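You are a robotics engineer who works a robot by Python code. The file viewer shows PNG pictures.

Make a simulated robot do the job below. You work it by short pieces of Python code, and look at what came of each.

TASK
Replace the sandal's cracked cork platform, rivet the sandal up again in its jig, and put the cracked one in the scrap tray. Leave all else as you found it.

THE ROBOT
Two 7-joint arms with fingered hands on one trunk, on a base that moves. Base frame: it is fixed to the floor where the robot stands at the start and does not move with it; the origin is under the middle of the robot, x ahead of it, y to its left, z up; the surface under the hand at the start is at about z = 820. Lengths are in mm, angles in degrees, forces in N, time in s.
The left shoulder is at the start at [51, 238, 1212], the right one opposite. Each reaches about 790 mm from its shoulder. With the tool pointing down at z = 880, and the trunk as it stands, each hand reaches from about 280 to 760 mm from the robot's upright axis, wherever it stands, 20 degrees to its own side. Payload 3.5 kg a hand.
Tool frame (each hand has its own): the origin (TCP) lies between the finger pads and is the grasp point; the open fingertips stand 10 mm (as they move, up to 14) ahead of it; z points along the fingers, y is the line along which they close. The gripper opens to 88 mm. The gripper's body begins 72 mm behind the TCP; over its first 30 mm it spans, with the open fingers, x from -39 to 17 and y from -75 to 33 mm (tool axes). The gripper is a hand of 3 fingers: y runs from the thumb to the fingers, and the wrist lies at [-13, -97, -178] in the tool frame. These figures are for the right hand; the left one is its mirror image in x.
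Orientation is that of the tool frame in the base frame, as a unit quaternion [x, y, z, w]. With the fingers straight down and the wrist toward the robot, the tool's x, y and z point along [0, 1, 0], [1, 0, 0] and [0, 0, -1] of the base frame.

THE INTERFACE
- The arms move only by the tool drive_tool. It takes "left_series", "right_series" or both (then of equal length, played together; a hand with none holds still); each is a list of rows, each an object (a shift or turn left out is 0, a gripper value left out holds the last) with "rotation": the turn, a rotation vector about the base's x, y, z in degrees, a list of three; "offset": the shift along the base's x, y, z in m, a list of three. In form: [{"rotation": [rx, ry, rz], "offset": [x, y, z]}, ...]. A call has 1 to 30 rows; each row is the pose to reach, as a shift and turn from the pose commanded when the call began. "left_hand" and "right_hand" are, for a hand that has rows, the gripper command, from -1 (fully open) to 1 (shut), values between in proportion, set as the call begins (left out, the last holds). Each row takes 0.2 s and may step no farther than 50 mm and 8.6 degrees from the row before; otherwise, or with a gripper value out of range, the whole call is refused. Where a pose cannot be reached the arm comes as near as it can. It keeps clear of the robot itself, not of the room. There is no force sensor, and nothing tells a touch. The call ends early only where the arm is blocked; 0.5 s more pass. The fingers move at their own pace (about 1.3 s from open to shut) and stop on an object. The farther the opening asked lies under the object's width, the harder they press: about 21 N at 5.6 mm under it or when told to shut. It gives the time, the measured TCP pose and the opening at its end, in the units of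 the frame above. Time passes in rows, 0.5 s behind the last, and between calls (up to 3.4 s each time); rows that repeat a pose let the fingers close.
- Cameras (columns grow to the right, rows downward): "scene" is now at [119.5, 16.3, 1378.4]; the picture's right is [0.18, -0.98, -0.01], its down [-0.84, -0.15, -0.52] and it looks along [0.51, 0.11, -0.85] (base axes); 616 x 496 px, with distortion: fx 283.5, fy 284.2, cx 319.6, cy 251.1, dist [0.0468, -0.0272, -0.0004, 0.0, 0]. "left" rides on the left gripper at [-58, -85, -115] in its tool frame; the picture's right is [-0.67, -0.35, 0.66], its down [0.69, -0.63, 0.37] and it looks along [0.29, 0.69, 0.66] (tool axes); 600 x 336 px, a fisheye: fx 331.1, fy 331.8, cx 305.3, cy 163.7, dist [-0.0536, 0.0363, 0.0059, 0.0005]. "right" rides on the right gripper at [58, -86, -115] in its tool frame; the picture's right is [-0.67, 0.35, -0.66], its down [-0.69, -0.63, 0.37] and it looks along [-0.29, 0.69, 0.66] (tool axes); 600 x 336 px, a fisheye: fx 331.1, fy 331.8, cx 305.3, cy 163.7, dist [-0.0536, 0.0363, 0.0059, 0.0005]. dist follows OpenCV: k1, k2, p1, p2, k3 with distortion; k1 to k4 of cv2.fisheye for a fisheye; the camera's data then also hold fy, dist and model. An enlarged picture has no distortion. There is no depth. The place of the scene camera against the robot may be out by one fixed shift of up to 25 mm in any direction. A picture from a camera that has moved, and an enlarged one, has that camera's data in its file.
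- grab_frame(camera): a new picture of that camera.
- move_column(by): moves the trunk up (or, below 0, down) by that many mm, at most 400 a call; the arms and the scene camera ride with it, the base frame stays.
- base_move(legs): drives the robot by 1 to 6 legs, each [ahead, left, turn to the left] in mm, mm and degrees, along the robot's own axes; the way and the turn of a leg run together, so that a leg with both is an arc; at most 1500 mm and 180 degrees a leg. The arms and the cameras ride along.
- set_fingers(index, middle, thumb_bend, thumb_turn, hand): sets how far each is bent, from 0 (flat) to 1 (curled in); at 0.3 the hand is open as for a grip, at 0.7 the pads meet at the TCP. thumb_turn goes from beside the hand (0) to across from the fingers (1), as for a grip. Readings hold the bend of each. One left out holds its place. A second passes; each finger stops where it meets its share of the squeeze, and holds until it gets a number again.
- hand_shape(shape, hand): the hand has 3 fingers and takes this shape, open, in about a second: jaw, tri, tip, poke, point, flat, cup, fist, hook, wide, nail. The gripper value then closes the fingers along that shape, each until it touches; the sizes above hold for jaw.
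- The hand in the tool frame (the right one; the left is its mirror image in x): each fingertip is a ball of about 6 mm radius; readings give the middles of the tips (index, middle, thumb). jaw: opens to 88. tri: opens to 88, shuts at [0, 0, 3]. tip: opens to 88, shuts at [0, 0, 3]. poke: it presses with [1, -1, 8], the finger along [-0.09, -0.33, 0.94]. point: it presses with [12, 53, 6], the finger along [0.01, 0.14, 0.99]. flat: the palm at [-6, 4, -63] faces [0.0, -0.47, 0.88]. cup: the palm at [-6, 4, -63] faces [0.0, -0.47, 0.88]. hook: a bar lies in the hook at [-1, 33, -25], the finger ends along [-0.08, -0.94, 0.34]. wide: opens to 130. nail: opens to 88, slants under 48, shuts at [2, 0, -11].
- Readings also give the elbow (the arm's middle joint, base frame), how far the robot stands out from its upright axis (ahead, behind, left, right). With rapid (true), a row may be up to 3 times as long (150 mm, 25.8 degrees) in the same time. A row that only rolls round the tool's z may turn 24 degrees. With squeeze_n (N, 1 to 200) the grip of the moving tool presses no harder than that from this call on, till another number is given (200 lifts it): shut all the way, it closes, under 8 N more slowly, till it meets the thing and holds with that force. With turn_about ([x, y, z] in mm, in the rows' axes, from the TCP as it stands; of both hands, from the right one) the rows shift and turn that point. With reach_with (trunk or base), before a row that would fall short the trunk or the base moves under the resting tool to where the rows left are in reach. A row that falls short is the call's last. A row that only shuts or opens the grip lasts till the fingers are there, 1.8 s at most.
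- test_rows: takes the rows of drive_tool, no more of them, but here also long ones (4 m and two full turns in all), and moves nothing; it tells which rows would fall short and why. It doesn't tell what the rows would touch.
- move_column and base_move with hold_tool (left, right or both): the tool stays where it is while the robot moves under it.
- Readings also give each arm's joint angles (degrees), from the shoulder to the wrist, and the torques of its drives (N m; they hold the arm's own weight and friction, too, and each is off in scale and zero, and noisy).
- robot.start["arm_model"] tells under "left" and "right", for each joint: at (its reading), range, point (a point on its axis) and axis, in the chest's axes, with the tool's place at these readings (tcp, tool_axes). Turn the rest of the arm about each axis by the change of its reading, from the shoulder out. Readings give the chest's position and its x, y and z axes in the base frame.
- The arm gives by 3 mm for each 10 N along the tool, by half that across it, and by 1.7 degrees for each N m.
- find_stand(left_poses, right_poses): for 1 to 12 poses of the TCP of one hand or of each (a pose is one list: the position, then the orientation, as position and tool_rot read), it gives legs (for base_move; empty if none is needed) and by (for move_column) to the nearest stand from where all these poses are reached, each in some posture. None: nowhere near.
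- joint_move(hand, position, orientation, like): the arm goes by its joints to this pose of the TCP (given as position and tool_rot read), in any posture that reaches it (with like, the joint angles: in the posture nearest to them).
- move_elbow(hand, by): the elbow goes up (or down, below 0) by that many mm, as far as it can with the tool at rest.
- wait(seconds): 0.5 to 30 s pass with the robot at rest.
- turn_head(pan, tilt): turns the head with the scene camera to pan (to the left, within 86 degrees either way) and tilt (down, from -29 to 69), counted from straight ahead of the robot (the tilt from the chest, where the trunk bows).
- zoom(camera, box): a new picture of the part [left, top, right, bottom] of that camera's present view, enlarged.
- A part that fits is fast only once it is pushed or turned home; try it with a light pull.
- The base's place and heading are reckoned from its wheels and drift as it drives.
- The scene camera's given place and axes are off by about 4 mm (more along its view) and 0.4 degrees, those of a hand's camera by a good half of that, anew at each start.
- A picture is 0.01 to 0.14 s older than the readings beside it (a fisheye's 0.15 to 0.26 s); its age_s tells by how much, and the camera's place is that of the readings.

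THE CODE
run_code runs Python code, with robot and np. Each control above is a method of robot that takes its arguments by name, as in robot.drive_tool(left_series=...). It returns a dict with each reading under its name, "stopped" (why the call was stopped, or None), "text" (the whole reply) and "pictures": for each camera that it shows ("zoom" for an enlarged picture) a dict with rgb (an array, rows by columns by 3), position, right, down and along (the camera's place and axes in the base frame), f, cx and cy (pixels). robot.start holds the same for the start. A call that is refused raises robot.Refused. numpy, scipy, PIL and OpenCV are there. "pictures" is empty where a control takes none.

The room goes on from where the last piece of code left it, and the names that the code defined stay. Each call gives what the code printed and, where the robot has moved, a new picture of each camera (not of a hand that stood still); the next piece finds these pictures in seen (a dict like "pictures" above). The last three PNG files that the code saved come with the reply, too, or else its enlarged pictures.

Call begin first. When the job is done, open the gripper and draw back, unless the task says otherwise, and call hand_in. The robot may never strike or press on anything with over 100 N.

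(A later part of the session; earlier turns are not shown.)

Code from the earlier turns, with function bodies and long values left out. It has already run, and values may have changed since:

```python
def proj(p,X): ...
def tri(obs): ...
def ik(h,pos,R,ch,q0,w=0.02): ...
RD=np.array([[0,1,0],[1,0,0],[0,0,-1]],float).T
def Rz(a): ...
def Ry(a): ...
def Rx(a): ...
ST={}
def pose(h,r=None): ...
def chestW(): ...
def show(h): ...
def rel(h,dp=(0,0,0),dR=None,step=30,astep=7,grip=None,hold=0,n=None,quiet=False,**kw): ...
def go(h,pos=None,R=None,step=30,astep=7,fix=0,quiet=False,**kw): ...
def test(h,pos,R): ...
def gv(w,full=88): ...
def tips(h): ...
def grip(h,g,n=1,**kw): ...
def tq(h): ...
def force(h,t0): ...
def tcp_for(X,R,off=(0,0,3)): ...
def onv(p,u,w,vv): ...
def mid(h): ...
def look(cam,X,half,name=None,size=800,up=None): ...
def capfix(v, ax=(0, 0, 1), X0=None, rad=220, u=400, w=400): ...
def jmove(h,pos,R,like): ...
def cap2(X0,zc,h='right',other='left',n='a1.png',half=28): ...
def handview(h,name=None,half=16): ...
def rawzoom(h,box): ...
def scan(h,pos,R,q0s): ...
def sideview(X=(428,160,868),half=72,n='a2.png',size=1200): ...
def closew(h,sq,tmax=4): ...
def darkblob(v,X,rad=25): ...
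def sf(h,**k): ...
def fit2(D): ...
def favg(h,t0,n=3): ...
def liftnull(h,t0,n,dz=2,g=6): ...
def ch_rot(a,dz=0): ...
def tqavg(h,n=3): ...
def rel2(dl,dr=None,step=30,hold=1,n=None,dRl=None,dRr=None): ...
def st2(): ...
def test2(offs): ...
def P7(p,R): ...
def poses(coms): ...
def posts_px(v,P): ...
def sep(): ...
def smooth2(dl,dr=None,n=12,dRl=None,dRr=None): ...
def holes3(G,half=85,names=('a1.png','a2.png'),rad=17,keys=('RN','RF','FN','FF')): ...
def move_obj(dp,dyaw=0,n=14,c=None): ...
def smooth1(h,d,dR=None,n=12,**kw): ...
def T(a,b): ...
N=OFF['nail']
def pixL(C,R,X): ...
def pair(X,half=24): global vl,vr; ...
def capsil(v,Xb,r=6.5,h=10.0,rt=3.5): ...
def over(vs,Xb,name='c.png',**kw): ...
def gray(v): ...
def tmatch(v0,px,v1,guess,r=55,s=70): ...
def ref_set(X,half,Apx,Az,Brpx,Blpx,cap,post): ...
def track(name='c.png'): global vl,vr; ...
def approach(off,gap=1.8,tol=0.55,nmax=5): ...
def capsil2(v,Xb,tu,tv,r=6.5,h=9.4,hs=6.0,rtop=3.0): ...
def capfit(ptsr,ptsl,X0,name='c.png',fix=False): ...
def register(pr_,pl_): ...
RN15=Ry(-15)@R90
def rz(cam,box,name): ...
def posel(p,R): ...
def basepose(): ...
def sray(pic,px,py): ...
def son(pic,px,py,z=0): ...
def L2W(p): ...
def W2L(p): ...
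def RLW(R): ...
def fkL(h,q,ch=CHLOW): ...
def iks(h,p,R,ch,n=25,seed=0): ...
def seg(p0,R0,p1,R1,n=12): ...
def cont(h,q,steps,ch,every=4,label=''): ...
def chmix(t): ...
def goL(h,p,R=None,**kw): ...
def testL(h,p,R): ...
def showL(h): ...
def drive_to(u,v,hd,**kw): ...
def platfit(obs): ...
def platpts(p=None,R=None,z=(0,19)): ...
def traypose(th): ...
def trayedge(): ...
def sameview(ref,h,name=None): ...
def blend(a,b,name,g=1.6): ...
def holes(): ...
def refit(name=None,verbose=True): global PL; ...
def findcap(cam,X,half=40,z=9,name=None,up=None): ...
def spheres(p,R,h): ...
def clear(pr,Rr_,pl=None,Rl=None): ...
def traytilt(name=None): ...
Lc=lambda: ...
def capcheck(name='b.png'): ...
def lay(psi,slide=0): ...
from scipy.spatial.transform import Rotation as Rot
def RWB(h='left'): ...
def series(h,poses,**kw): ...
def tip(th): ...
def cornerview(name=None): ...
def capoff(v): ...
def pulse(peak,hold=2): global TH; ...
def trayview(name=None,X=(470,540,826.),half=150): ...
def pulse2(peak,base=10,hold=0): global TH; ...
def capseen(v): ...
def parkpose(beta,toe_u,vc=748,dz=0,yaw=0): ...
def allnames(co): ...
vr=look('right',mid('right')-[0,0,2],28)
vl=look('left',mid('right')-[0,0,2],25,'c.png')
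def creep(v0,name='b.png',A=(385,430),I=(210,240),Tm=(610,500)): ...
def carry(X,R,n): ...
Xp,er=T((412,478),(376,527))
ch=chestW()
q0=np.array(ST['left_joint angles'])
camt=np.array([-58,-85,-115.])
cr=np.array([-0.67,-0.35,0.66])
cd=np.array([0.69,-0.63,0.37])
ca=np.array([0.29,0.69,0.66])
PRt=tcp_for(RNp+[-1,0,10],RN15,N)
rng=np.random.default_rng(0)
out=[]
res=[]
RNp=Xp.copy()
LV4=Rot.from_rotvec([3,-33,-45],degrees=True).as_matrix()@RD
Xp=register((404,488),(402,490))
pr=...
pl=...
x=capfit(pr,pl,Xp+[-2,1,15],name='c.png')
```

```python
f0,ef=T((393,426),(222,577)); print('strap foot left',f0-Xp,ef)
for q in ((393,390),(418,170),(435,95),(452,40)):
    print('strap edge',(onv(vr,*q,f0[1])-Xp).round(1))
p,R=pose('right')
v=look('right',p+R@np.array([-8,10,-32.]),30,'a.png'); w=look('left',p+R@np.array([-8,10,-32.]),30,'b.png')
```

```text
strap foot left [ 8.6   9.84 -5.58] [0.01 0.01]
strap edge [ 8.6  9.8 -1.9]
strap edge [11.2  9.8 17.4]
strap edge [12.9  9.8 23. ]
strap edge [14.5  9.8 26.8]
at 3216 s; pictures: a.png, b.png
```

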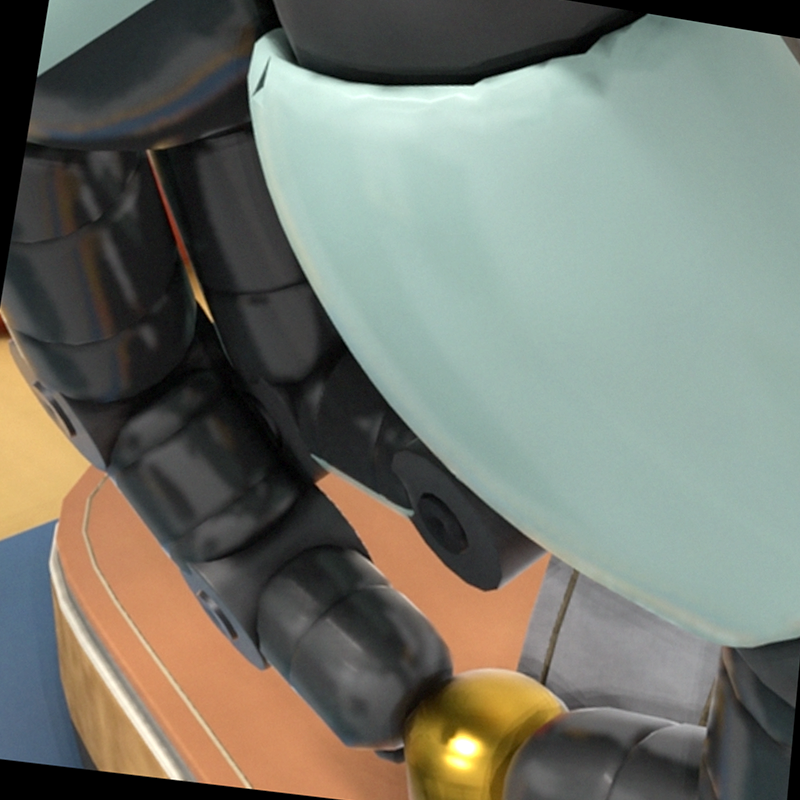

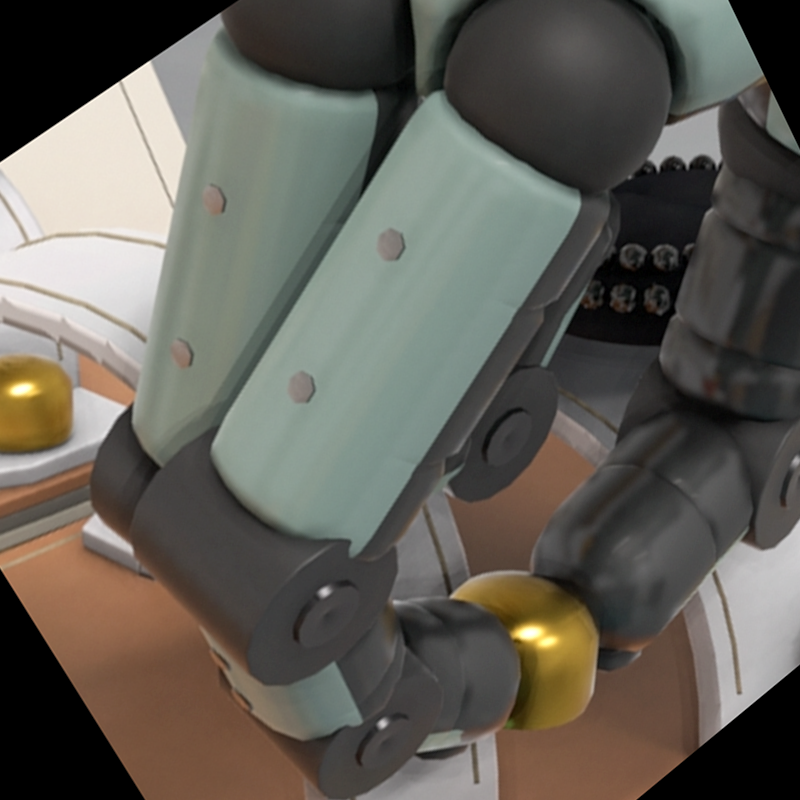

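```python
import inspect
show('right'); show('left')
print(Xp, RNp, x)
```

```text
right pos [381.  144.  885.7] rot [-12.  -11.9  89.7] w 9.8 elbow [ 137.  -92. 1201.] q [41.3, 95.5, -61.5, 121.5, 127.6, -37.4, -71.6] chestz 1175.9 stopped None
left pos [381.7 296.4 953.2] rot [  3.3 -33.4 -44.8] w 21.9 elbow [ 320.  675. 1014.] q [63.3, 14.2, -75.9, 119.3, 24.6, -98.2, 87.0] chestz 1175.9 stopped None
[380.19 141.48 873.54] [380.17 142.12 871.22] [378.86 141.45 890.09   3.33  -6.79   6.42   9.27   5.18]
at 3216 s; pictures: none, as the robot has not moved
```

```python
pair(RNp+[0,0,10],28)
rr=robot.grab_frame(camera='left'); 
from PIL import Image
Image.fromarray(rr['pictures']['left']['rgb']).resize((1200,672),Image.LANCZOS).save('c.png')
print(proj(vr,Xp),proj(vl,Xp))
```

```text
[[405.89 484.04]] [[404.99 493.3 ]]
at 3216 s; pictures: a.png, b.png, c.png
```

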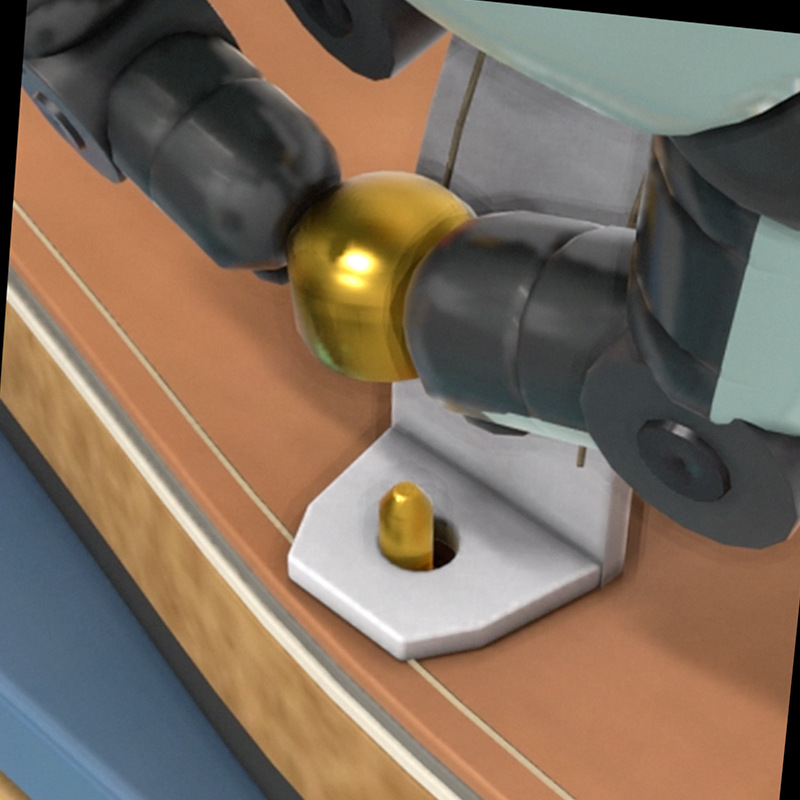

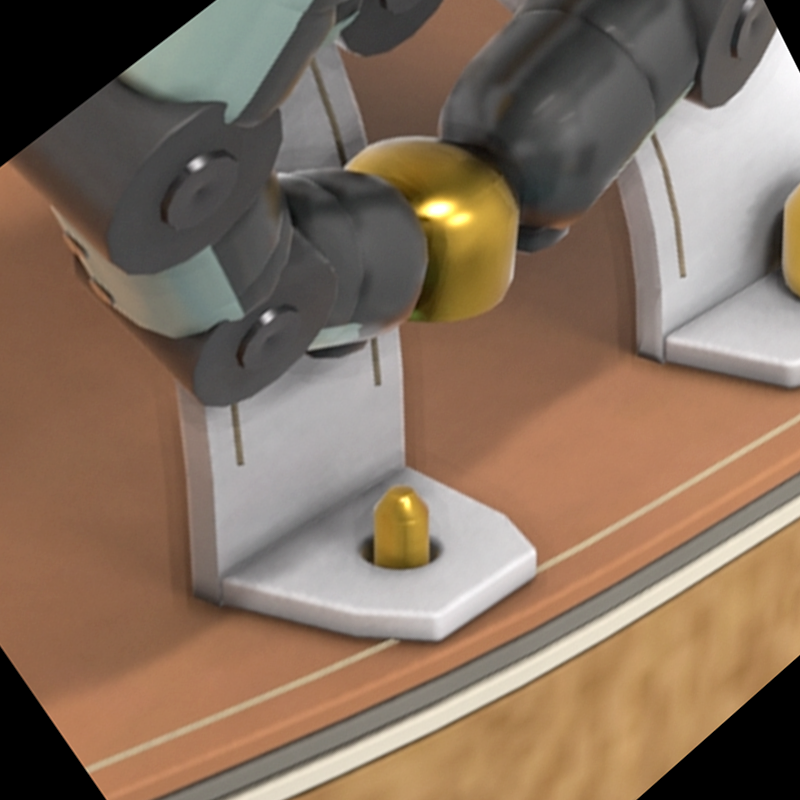

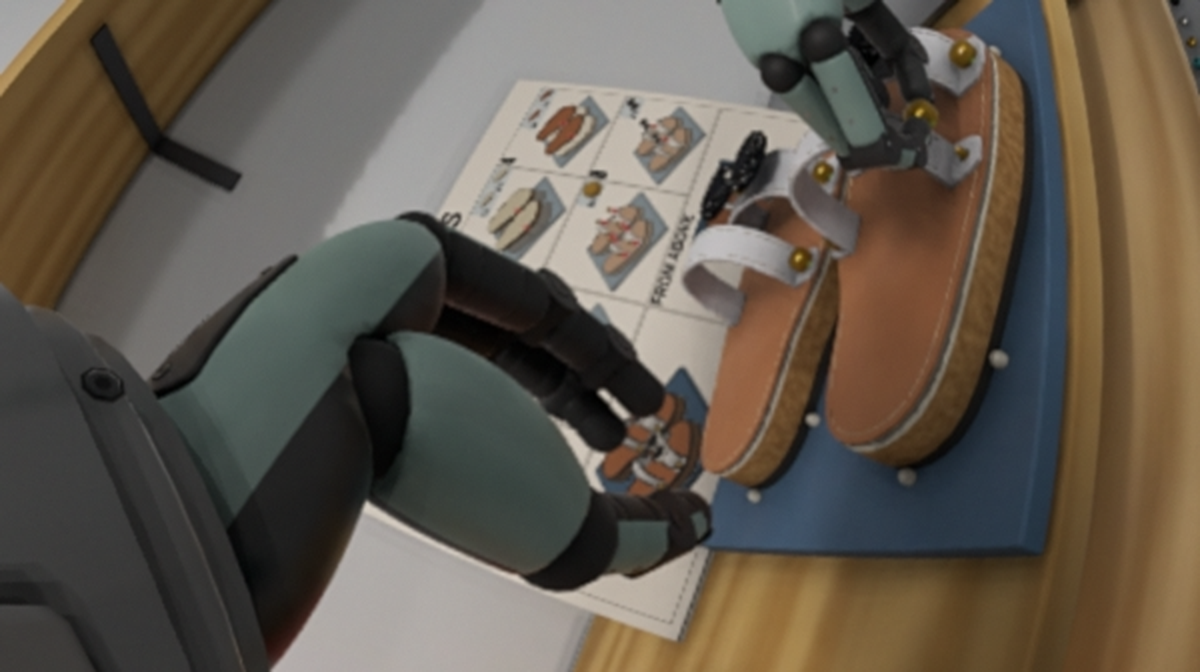

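```python
import linecache
ks=[k for k in linecache.cache.keys() if k.startswith('code')]
ks=sorted(ks,key=lambda s:int(s[4:]) if s[4:].isdigit() else -1)
Xh,er=tri([(v,442,522),(w,508,436)]); print('hub',Xh,er,Xh-Xp)
print(tips('right'),mid('right'))
p,R=pose('right')
v=look('right',p+R@np.array([-8,10,-22.]),36,'a.png'); w=look('left',p+R@np.array([-8,10,-22.]),36,'b.png')
s=look('scene',Xp+[10,0,15],50,'c.png')
```

```text
hub [376.66 145.09 913.76] [0.31 0.31] [-3.53  3.61 40.22]
[[374.97 153.82 896.28]
 [376.53 141.29 928.11]
 [376.32 131.22 895.53]] [375.9  144.02 895.71]
at 3216 s; pictures: a.png, b.png, c.png
```

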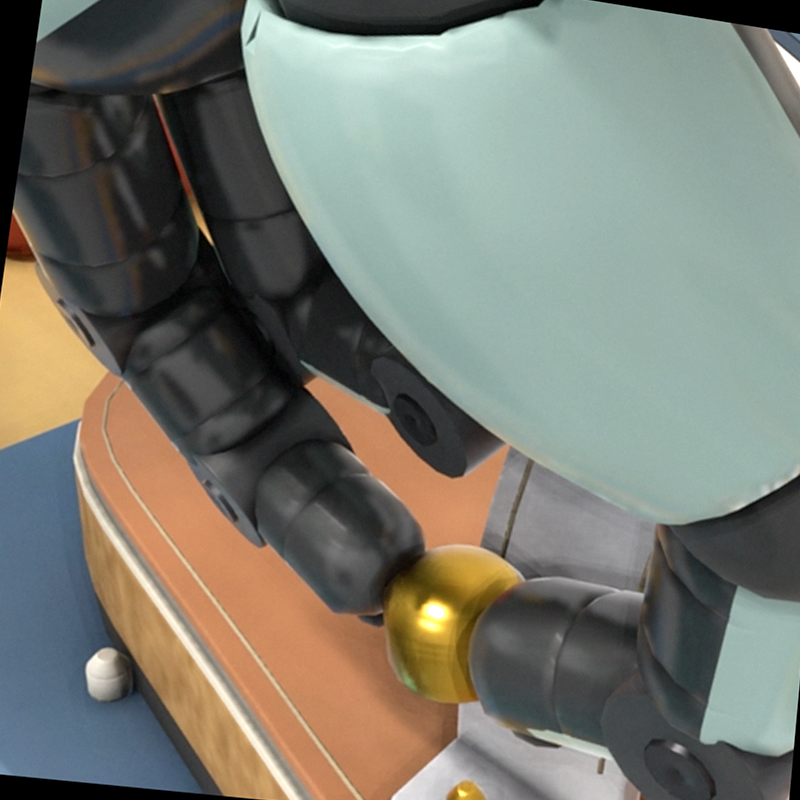

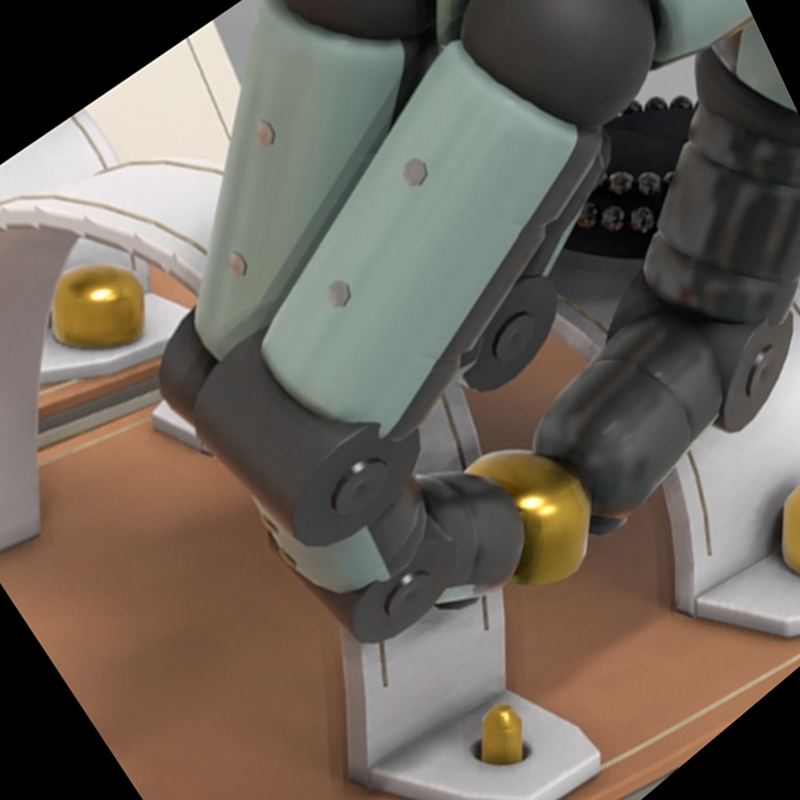

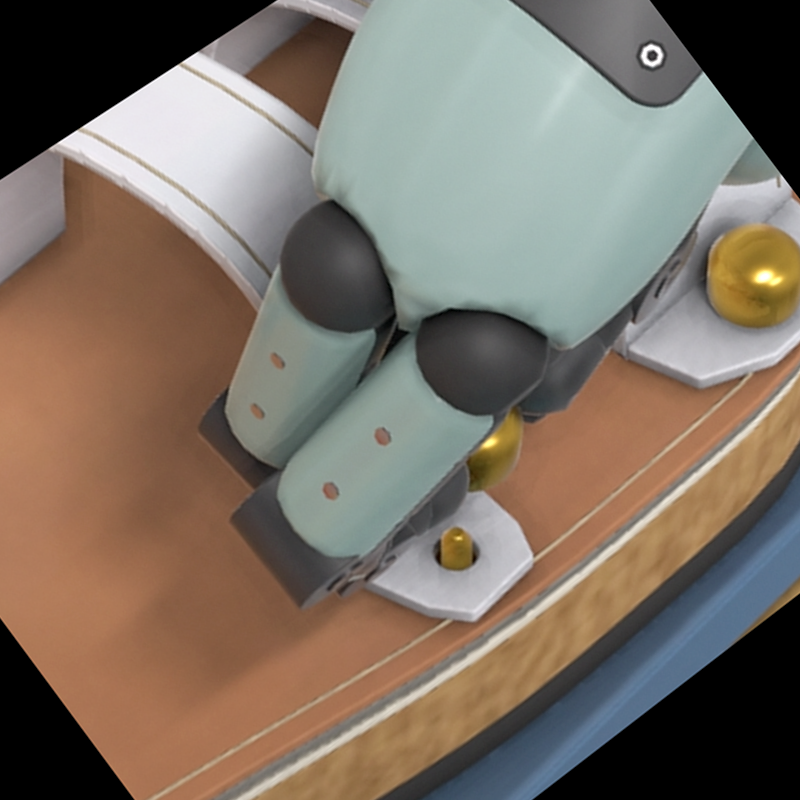

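```python
v1=look('right',mid('right')-[0,0,2],20)
p,R=pose('right'); c=x[:3].copy(); dR=Rx(-3)@Ry(1.0)
dp=(c+dR@(p-c))-p+np.array([0.8,0.0,-7.5]); print(dp)
smooth1('right',dp,dR=dR,n=8)
X0=RNp+[0,0,7]
pair(X0,24); print(proj(vr,Xp),proj(vl,Xp))
```

```text
[ 0.72 -0.24 -7.67]
right pos [382.2 143.6 879.7] rot [-13.6  -9.1  90.1] w 9.8 elbow [ 142.  -94. 1199.] q [43.5, 93.9, -63.3, 121.5, 120.8, -38.9, -64.5] chestz 1175.9 stopped None
[[407.22 461.08]] [[405.96 464.67]]
at 3218 s; pictures: scene, right, a.png, b.png
```

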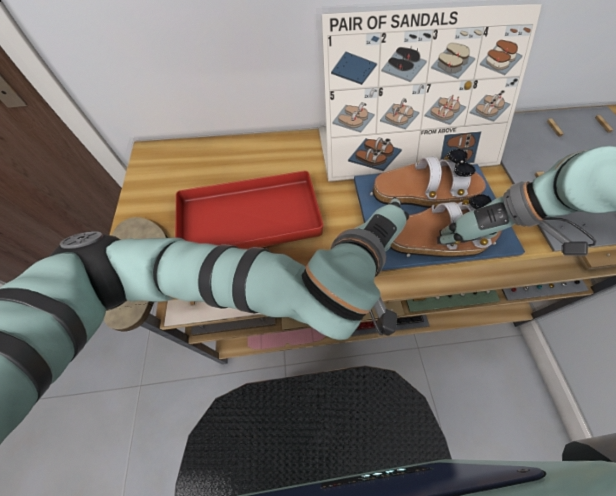

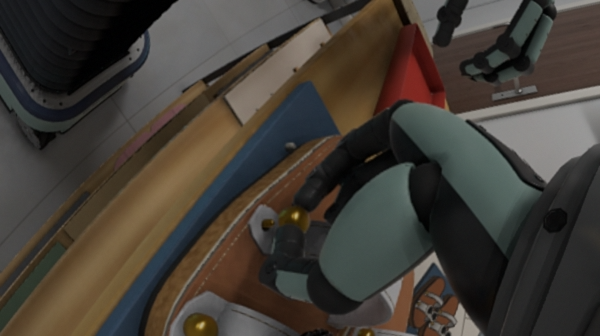

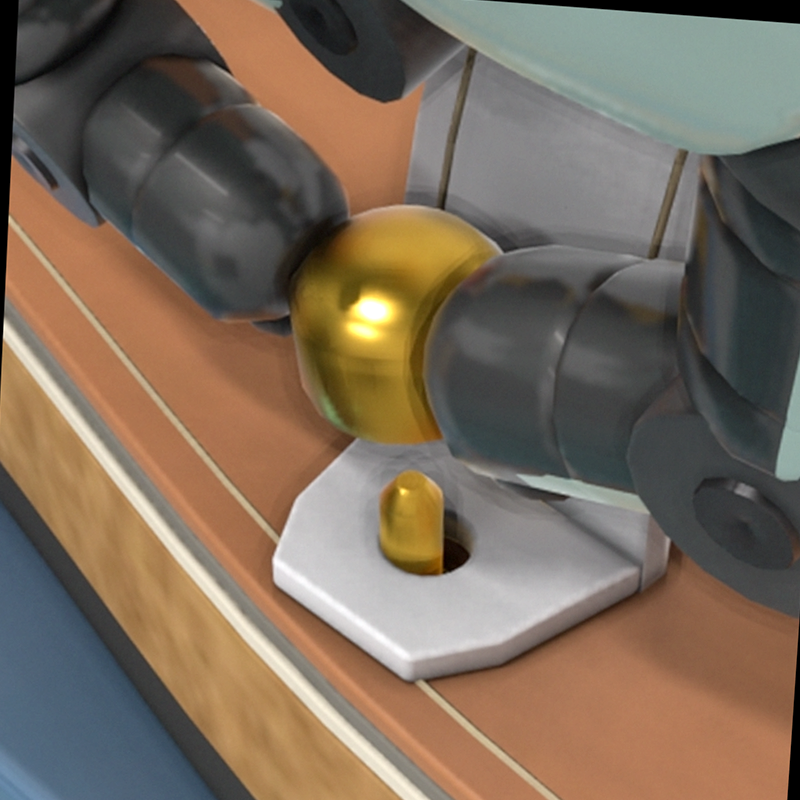

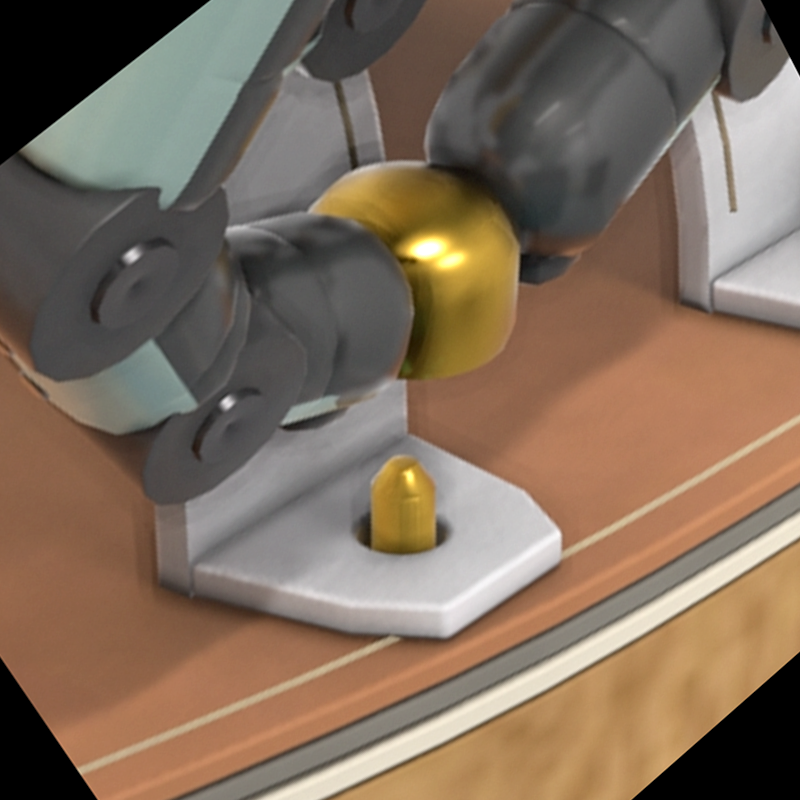

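```python
Xp=register((411,479),(403,460))
pr=[(290,300),(293,335),(301,372),(313,403),(335,427),(365,440),(400,444),(432,440),(352,216),(378,207),(408,205),(440,210),(468,223),(492,245)]
pl=[(315,202),(338,178),(365,165),(398,160),(520,245),(519,272),(516,305),(513,335),(500,356),(478,371),(448,378),(418,380),(402,378)]
x=capfit(pr,pl,Xp+[0,0,9],name='c.png'); print('offset',(x[:3]-Xp).round(2))
```

```text
registered [380.32 140.92 873.07] [411. 479.] [403. 460.]
bottom centre [380.24 140.75 882.08] tilt about u,v [-2.3 -7.8] shape [6.43 9.27 5.54] rms 1.27
offset [-0.07 -0.17  9.01]
at 3218 s; pictures: c.png
```

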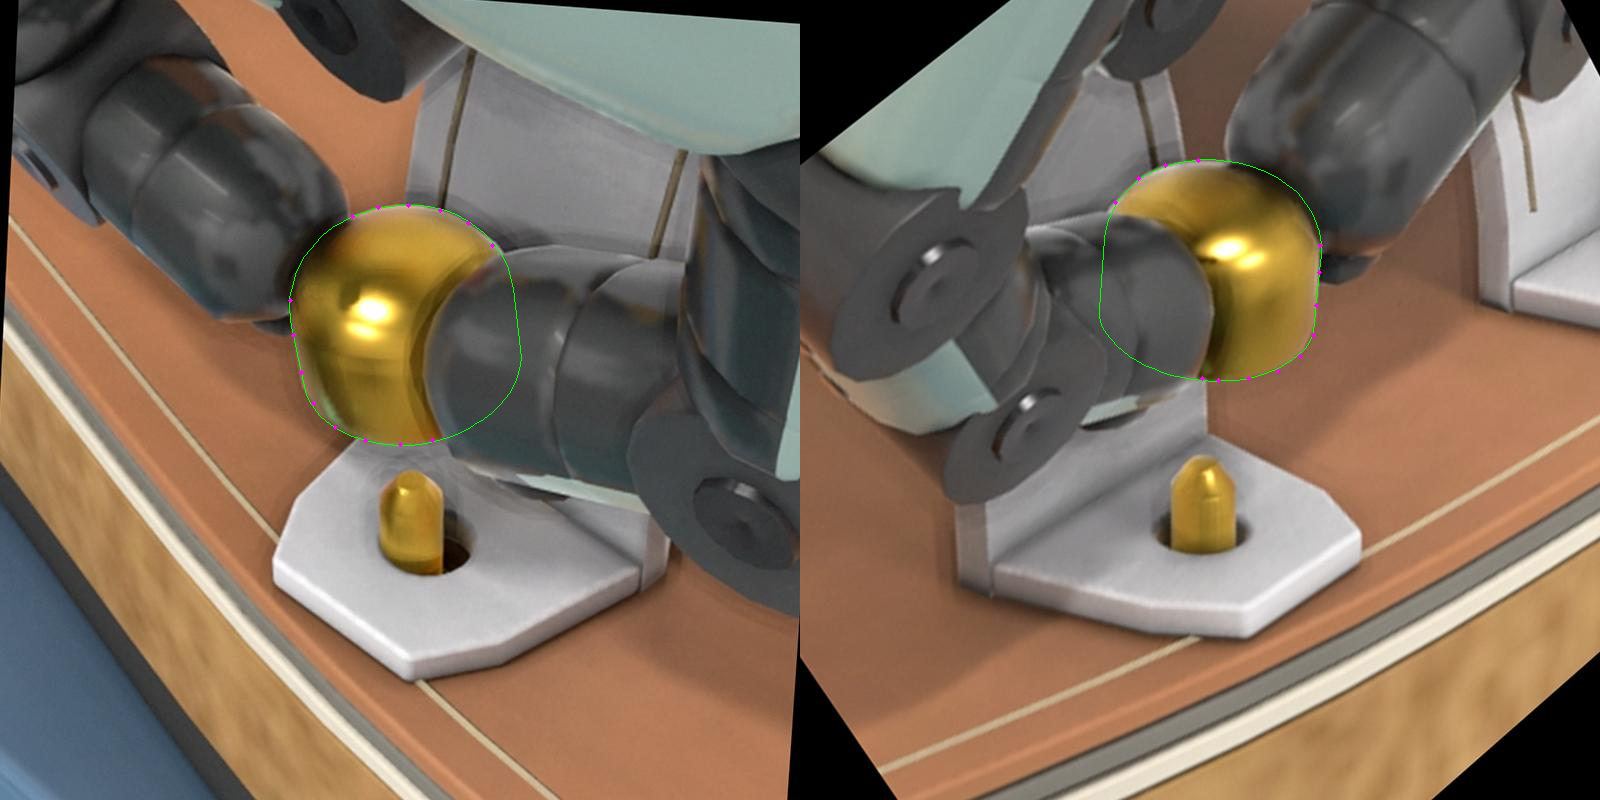

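```python
Xc=x[:3]+[0,0,4.6]
ref_set(X0,24,(412,662),Xp[2]-5.6,(520,340),(390,290),Xc,Xp)
off=Xc-Xp
off,nxt=approach(off)
```

```text
right pos [381.1 144.2 873.2] rot [-13.6  -9.1  90.1] w 9.8 elbow [ 146.  -93. 1191.] q [42.9, 93.1, -63.6, 121.0, 119.8, -38.4, -64.6] chestz 1175.9 stopped None
track: cap centre - tip [-0.24  0.58  6.86] bottom gap 2.26 res px [ 0.5 -1.2 -1.  -1. ] scores [0.98 0.99 1.  ] reading d [ 1.2  0.2 -8.2] vis d [-0.17  0.74 -6.75]
right pos [381.8 142.5 871.3] rot [-13.6  -9.1  90.1] w 9.8 elbow [ 145.  -94. 1191.] q [42.8, 93.2, -63.6, 120.9, 120.0, -38.4, -64.9] chestz 1175.9 stopped None
track: cap centre - tip [-0.14 -0.26  6.89] bottom gap 2.29 res px [ 1.  -2.3 -1.9 -1.8] scores [0.97 0.99 1.  ] reading d [-0.  -1.1 -8.3] vis d [-0.07 -0.09 -6.71]
errs [[-0.07 -0.17]
 [-0.31  0.41]
 [-0.34 -0.14]] next [0.05 0.09]
at 3222 s; pictures: scene, right, c.png
```

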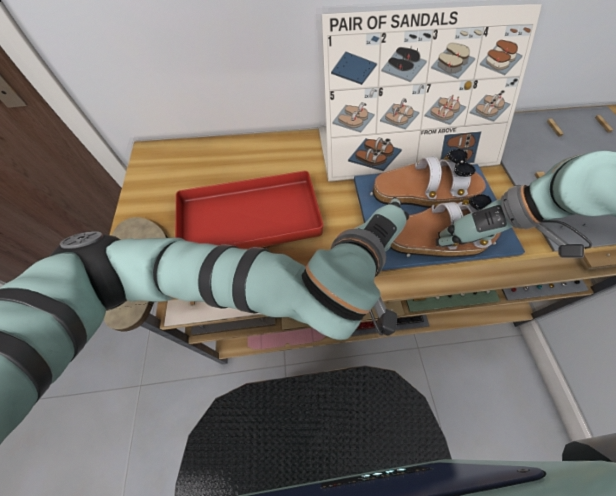

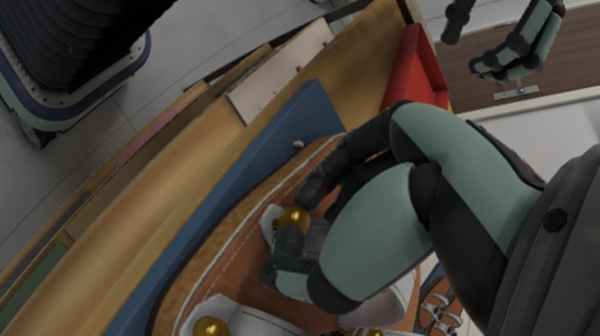

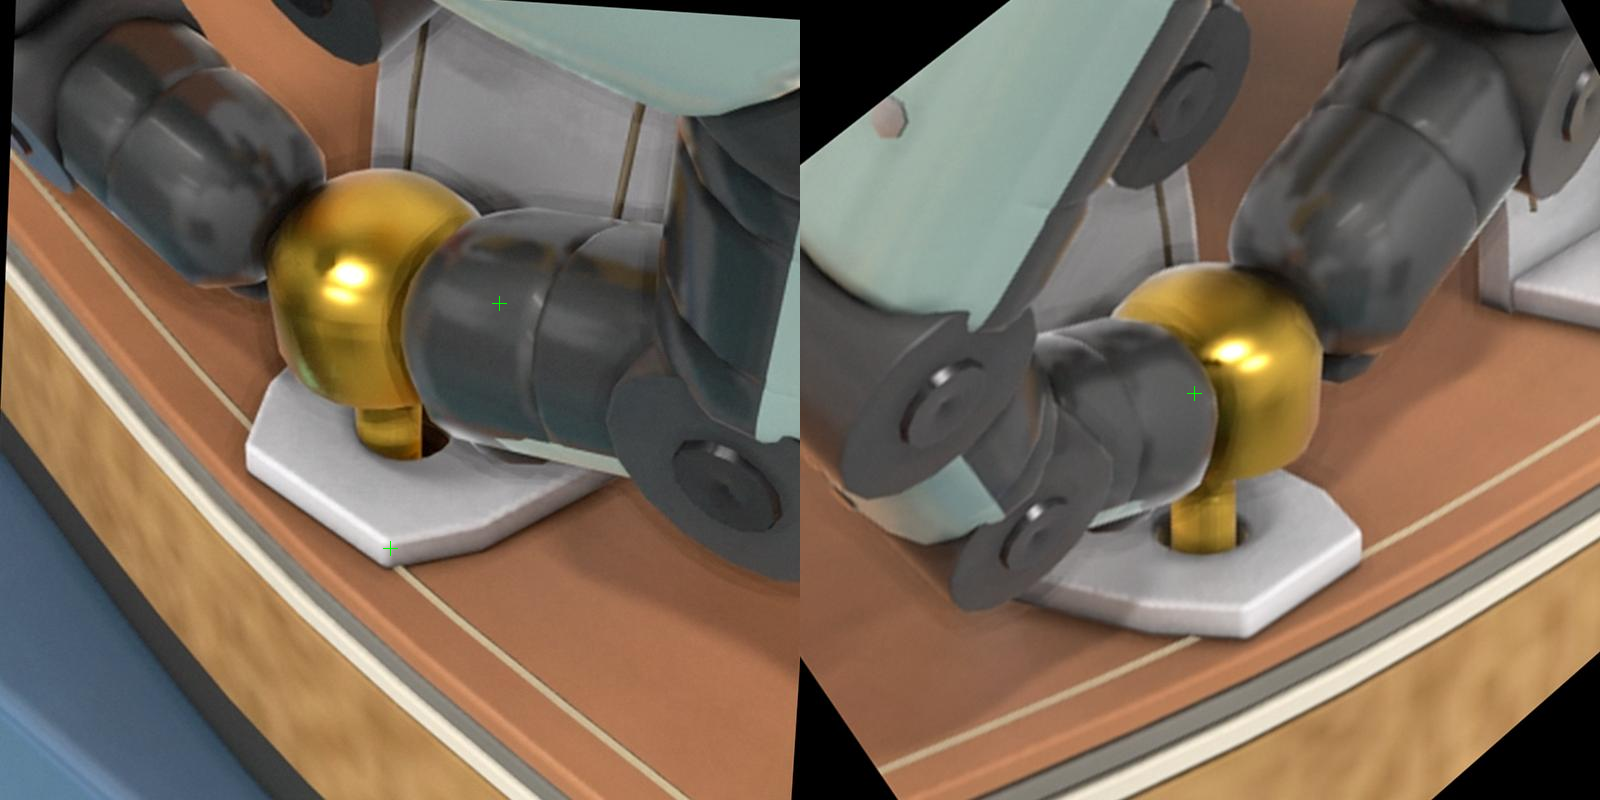

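```python
t0=tq('right')
rel('right',[0.05,0.1,-4.0],n=4,quiet=True); print(force('right',t0).round(1), ST['right_fingertips'])
off=track()
```

```text
[ 0.4  0.4 -0.7] [[3.0, 9.8, -11.8], [-6.8, -2.8, -42.1], [2.0, -12.8, -10.7]]
track: cap centre - tip [ 0.13 -0.26  2.79] bottom gap -1.81 res px [ 1.8 -3.9 -3.2 -3.3] scores [0.98 0.97 1.  ] reading d [  1.3  -0.9 -11.8] vis d [  0.2   -0.1  -10.81]
at 3224 s; pictures: scene, right, c.png
```

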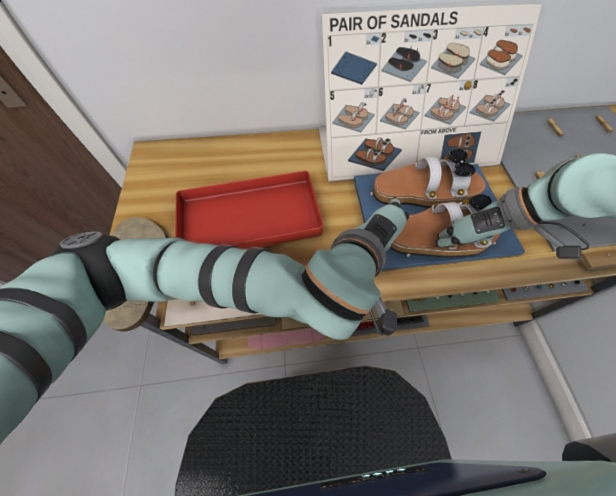

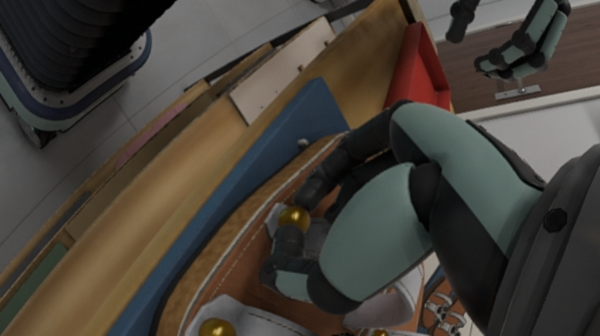

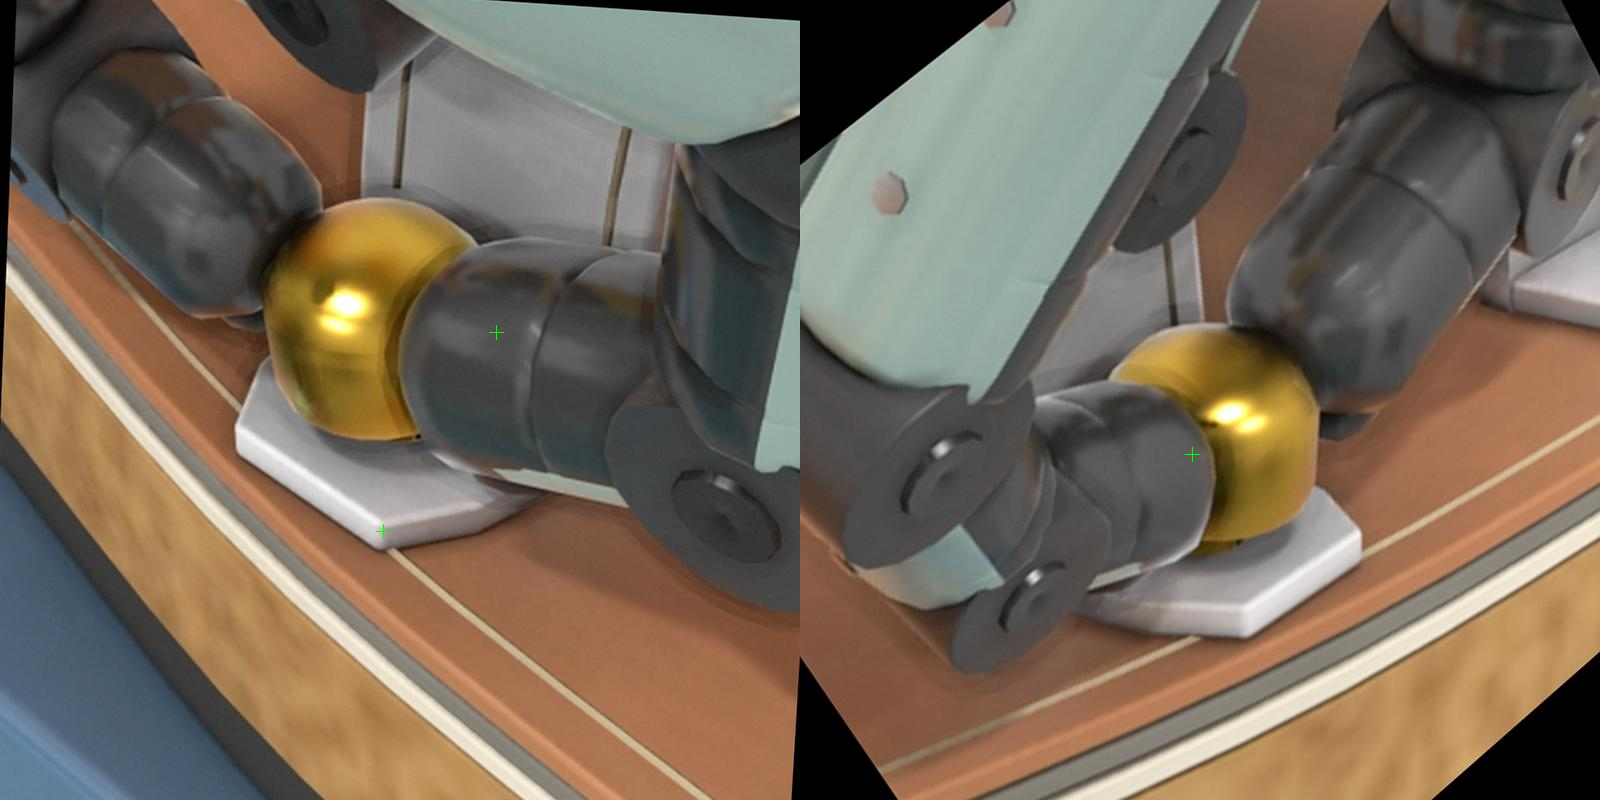

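```python
rel('right',[-0.1,0.1,-2.0],n=3,quiet=True); print(force('right',t0).round(1), ST['right_fingertips'])
off=track()
```

```text
[-0.7  0.1  2. ] [[3.0, 9.8, -11.8], [-6.8, -2.8, -42.1], [1.7, -13.1, -12.2]]
track: cap centre - tip [ 0.07 -1.15  2.19] bottom gap -2.41 res px [ 0.3 -0.7 -0.6 -0.6] scores [0.98 0.96 0.98] reading d [  1.2  -1.7 -11.6] vis d [  0.15  -0.98 -11.41]
at 3226 s; pictures: scene, c.png
```

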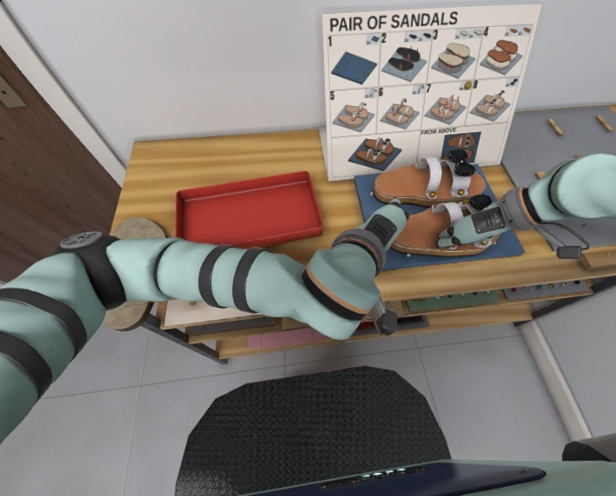

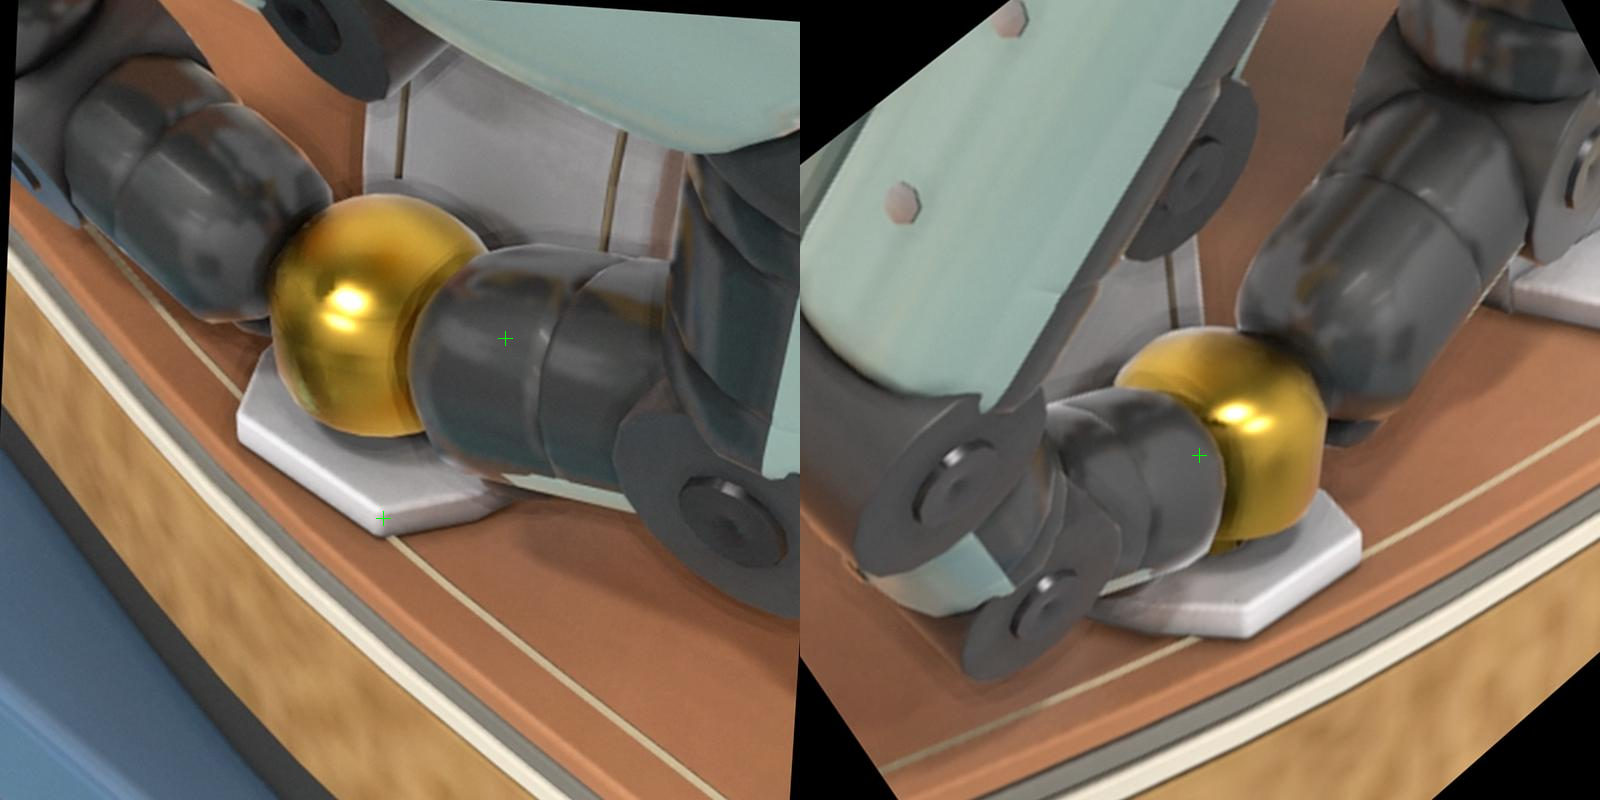

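```python
rel('right',[0,0.8,-0.5],n=2,quiet=True); print(force('right',t0).round(1), ST['right_fingertips'])
off=track()
```

```text
[-0.3 -0.3  0.8] [[3.0, 9.8, -11.8], [-6.8, -2.8, -42.1], [1.7, -13.1, -12.2]]
track: cap centre - tip [0.4  0.06 0.98] bottom gap -3.62 res px [ 1.6 -3.5 -2.8 -3. ] scores [0.98 0.96 0.99] reading d [  0.9   0.9 -13.2] vis d [  0.47   0.23 -12.63]
at 3227 s; pictures: scene, c.png
```

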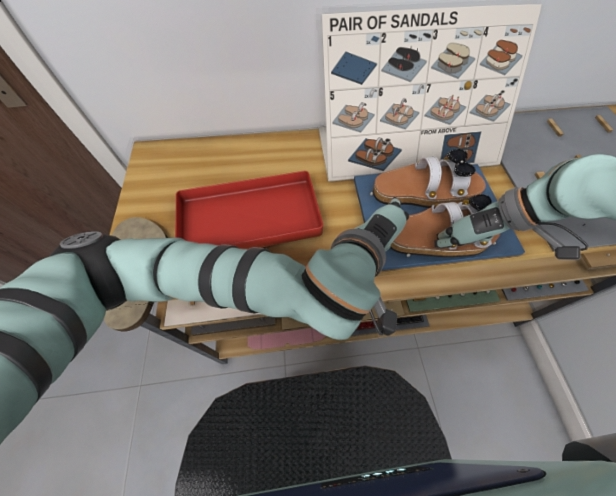

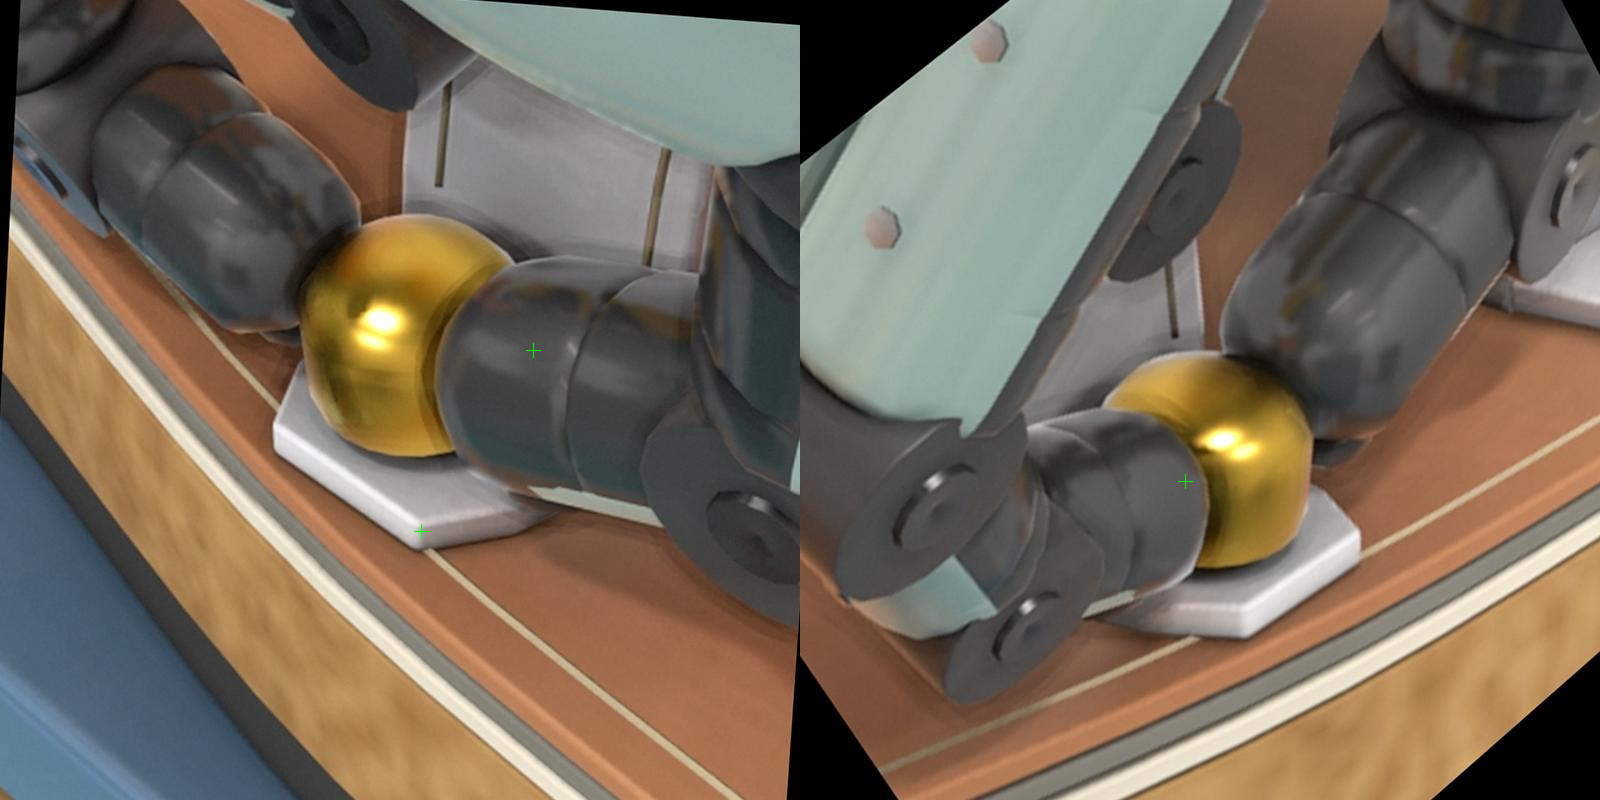

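```python
grip('right',gv(22),n=3,squeeze_n=5)
rel('right',[-5,0,15],step=4,quiet=True)
vr=look('right',Xp+[0,0,2],24,'b.png'); vl=look('left',Xp+[0,0,2],24,'c.png')
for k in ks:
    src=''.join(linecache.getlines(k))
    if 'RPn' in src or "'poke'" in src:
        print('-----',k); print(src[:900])
```

```text
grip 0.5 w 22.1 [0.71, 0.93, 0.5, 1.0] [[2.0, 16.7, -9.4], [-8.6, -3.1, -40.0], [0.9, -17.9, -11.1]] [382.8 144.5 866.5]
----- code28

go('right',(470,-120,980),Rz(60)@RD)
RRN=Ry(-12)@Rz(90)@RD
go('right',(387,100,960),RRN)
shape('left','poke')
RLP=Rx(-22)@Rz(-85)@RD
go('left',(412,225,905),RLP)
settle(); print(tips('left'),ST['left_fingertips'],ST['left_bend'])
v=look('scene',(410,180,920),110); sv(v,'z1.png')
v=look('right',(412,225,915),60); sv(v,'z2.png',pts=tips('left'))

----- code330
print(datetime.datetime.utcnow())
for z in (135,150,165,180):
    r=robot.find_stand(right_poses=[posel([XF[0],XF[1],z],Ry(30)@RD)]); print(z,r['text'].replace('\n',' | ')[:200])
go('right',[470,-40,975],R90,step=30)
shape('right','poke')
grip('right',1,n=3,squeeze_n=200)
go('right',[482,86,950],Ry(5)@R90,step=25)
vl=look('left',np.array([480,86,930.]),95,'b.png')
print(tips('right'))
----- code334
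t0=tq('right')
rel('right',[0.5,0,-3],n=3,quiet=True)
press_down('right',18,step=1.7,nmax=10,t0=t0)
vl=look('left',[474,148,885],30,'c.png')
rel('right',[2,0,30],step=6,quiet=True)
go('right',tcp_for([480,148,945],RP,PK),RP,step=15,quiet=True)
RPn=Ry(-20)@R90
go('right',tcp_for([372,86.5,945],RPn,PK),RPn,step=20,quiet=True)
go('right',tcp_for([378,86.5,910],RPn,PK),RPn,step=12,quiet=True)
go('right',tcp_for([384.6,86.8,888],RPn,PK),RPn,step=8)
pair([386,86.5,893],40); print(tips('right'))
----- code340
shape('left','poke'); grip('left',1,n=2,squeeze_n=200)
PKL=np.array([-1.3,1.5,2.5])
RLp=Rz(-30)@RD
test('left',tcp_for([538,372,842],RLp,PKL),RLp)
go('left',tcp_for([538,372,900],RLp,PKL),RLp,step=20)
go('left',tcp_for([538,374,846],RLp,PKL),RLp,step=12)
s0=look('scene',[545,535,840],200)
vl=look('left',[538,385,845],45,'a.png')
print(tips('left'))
at 3232 s; pictures: scene, right, b.png, c.png
```

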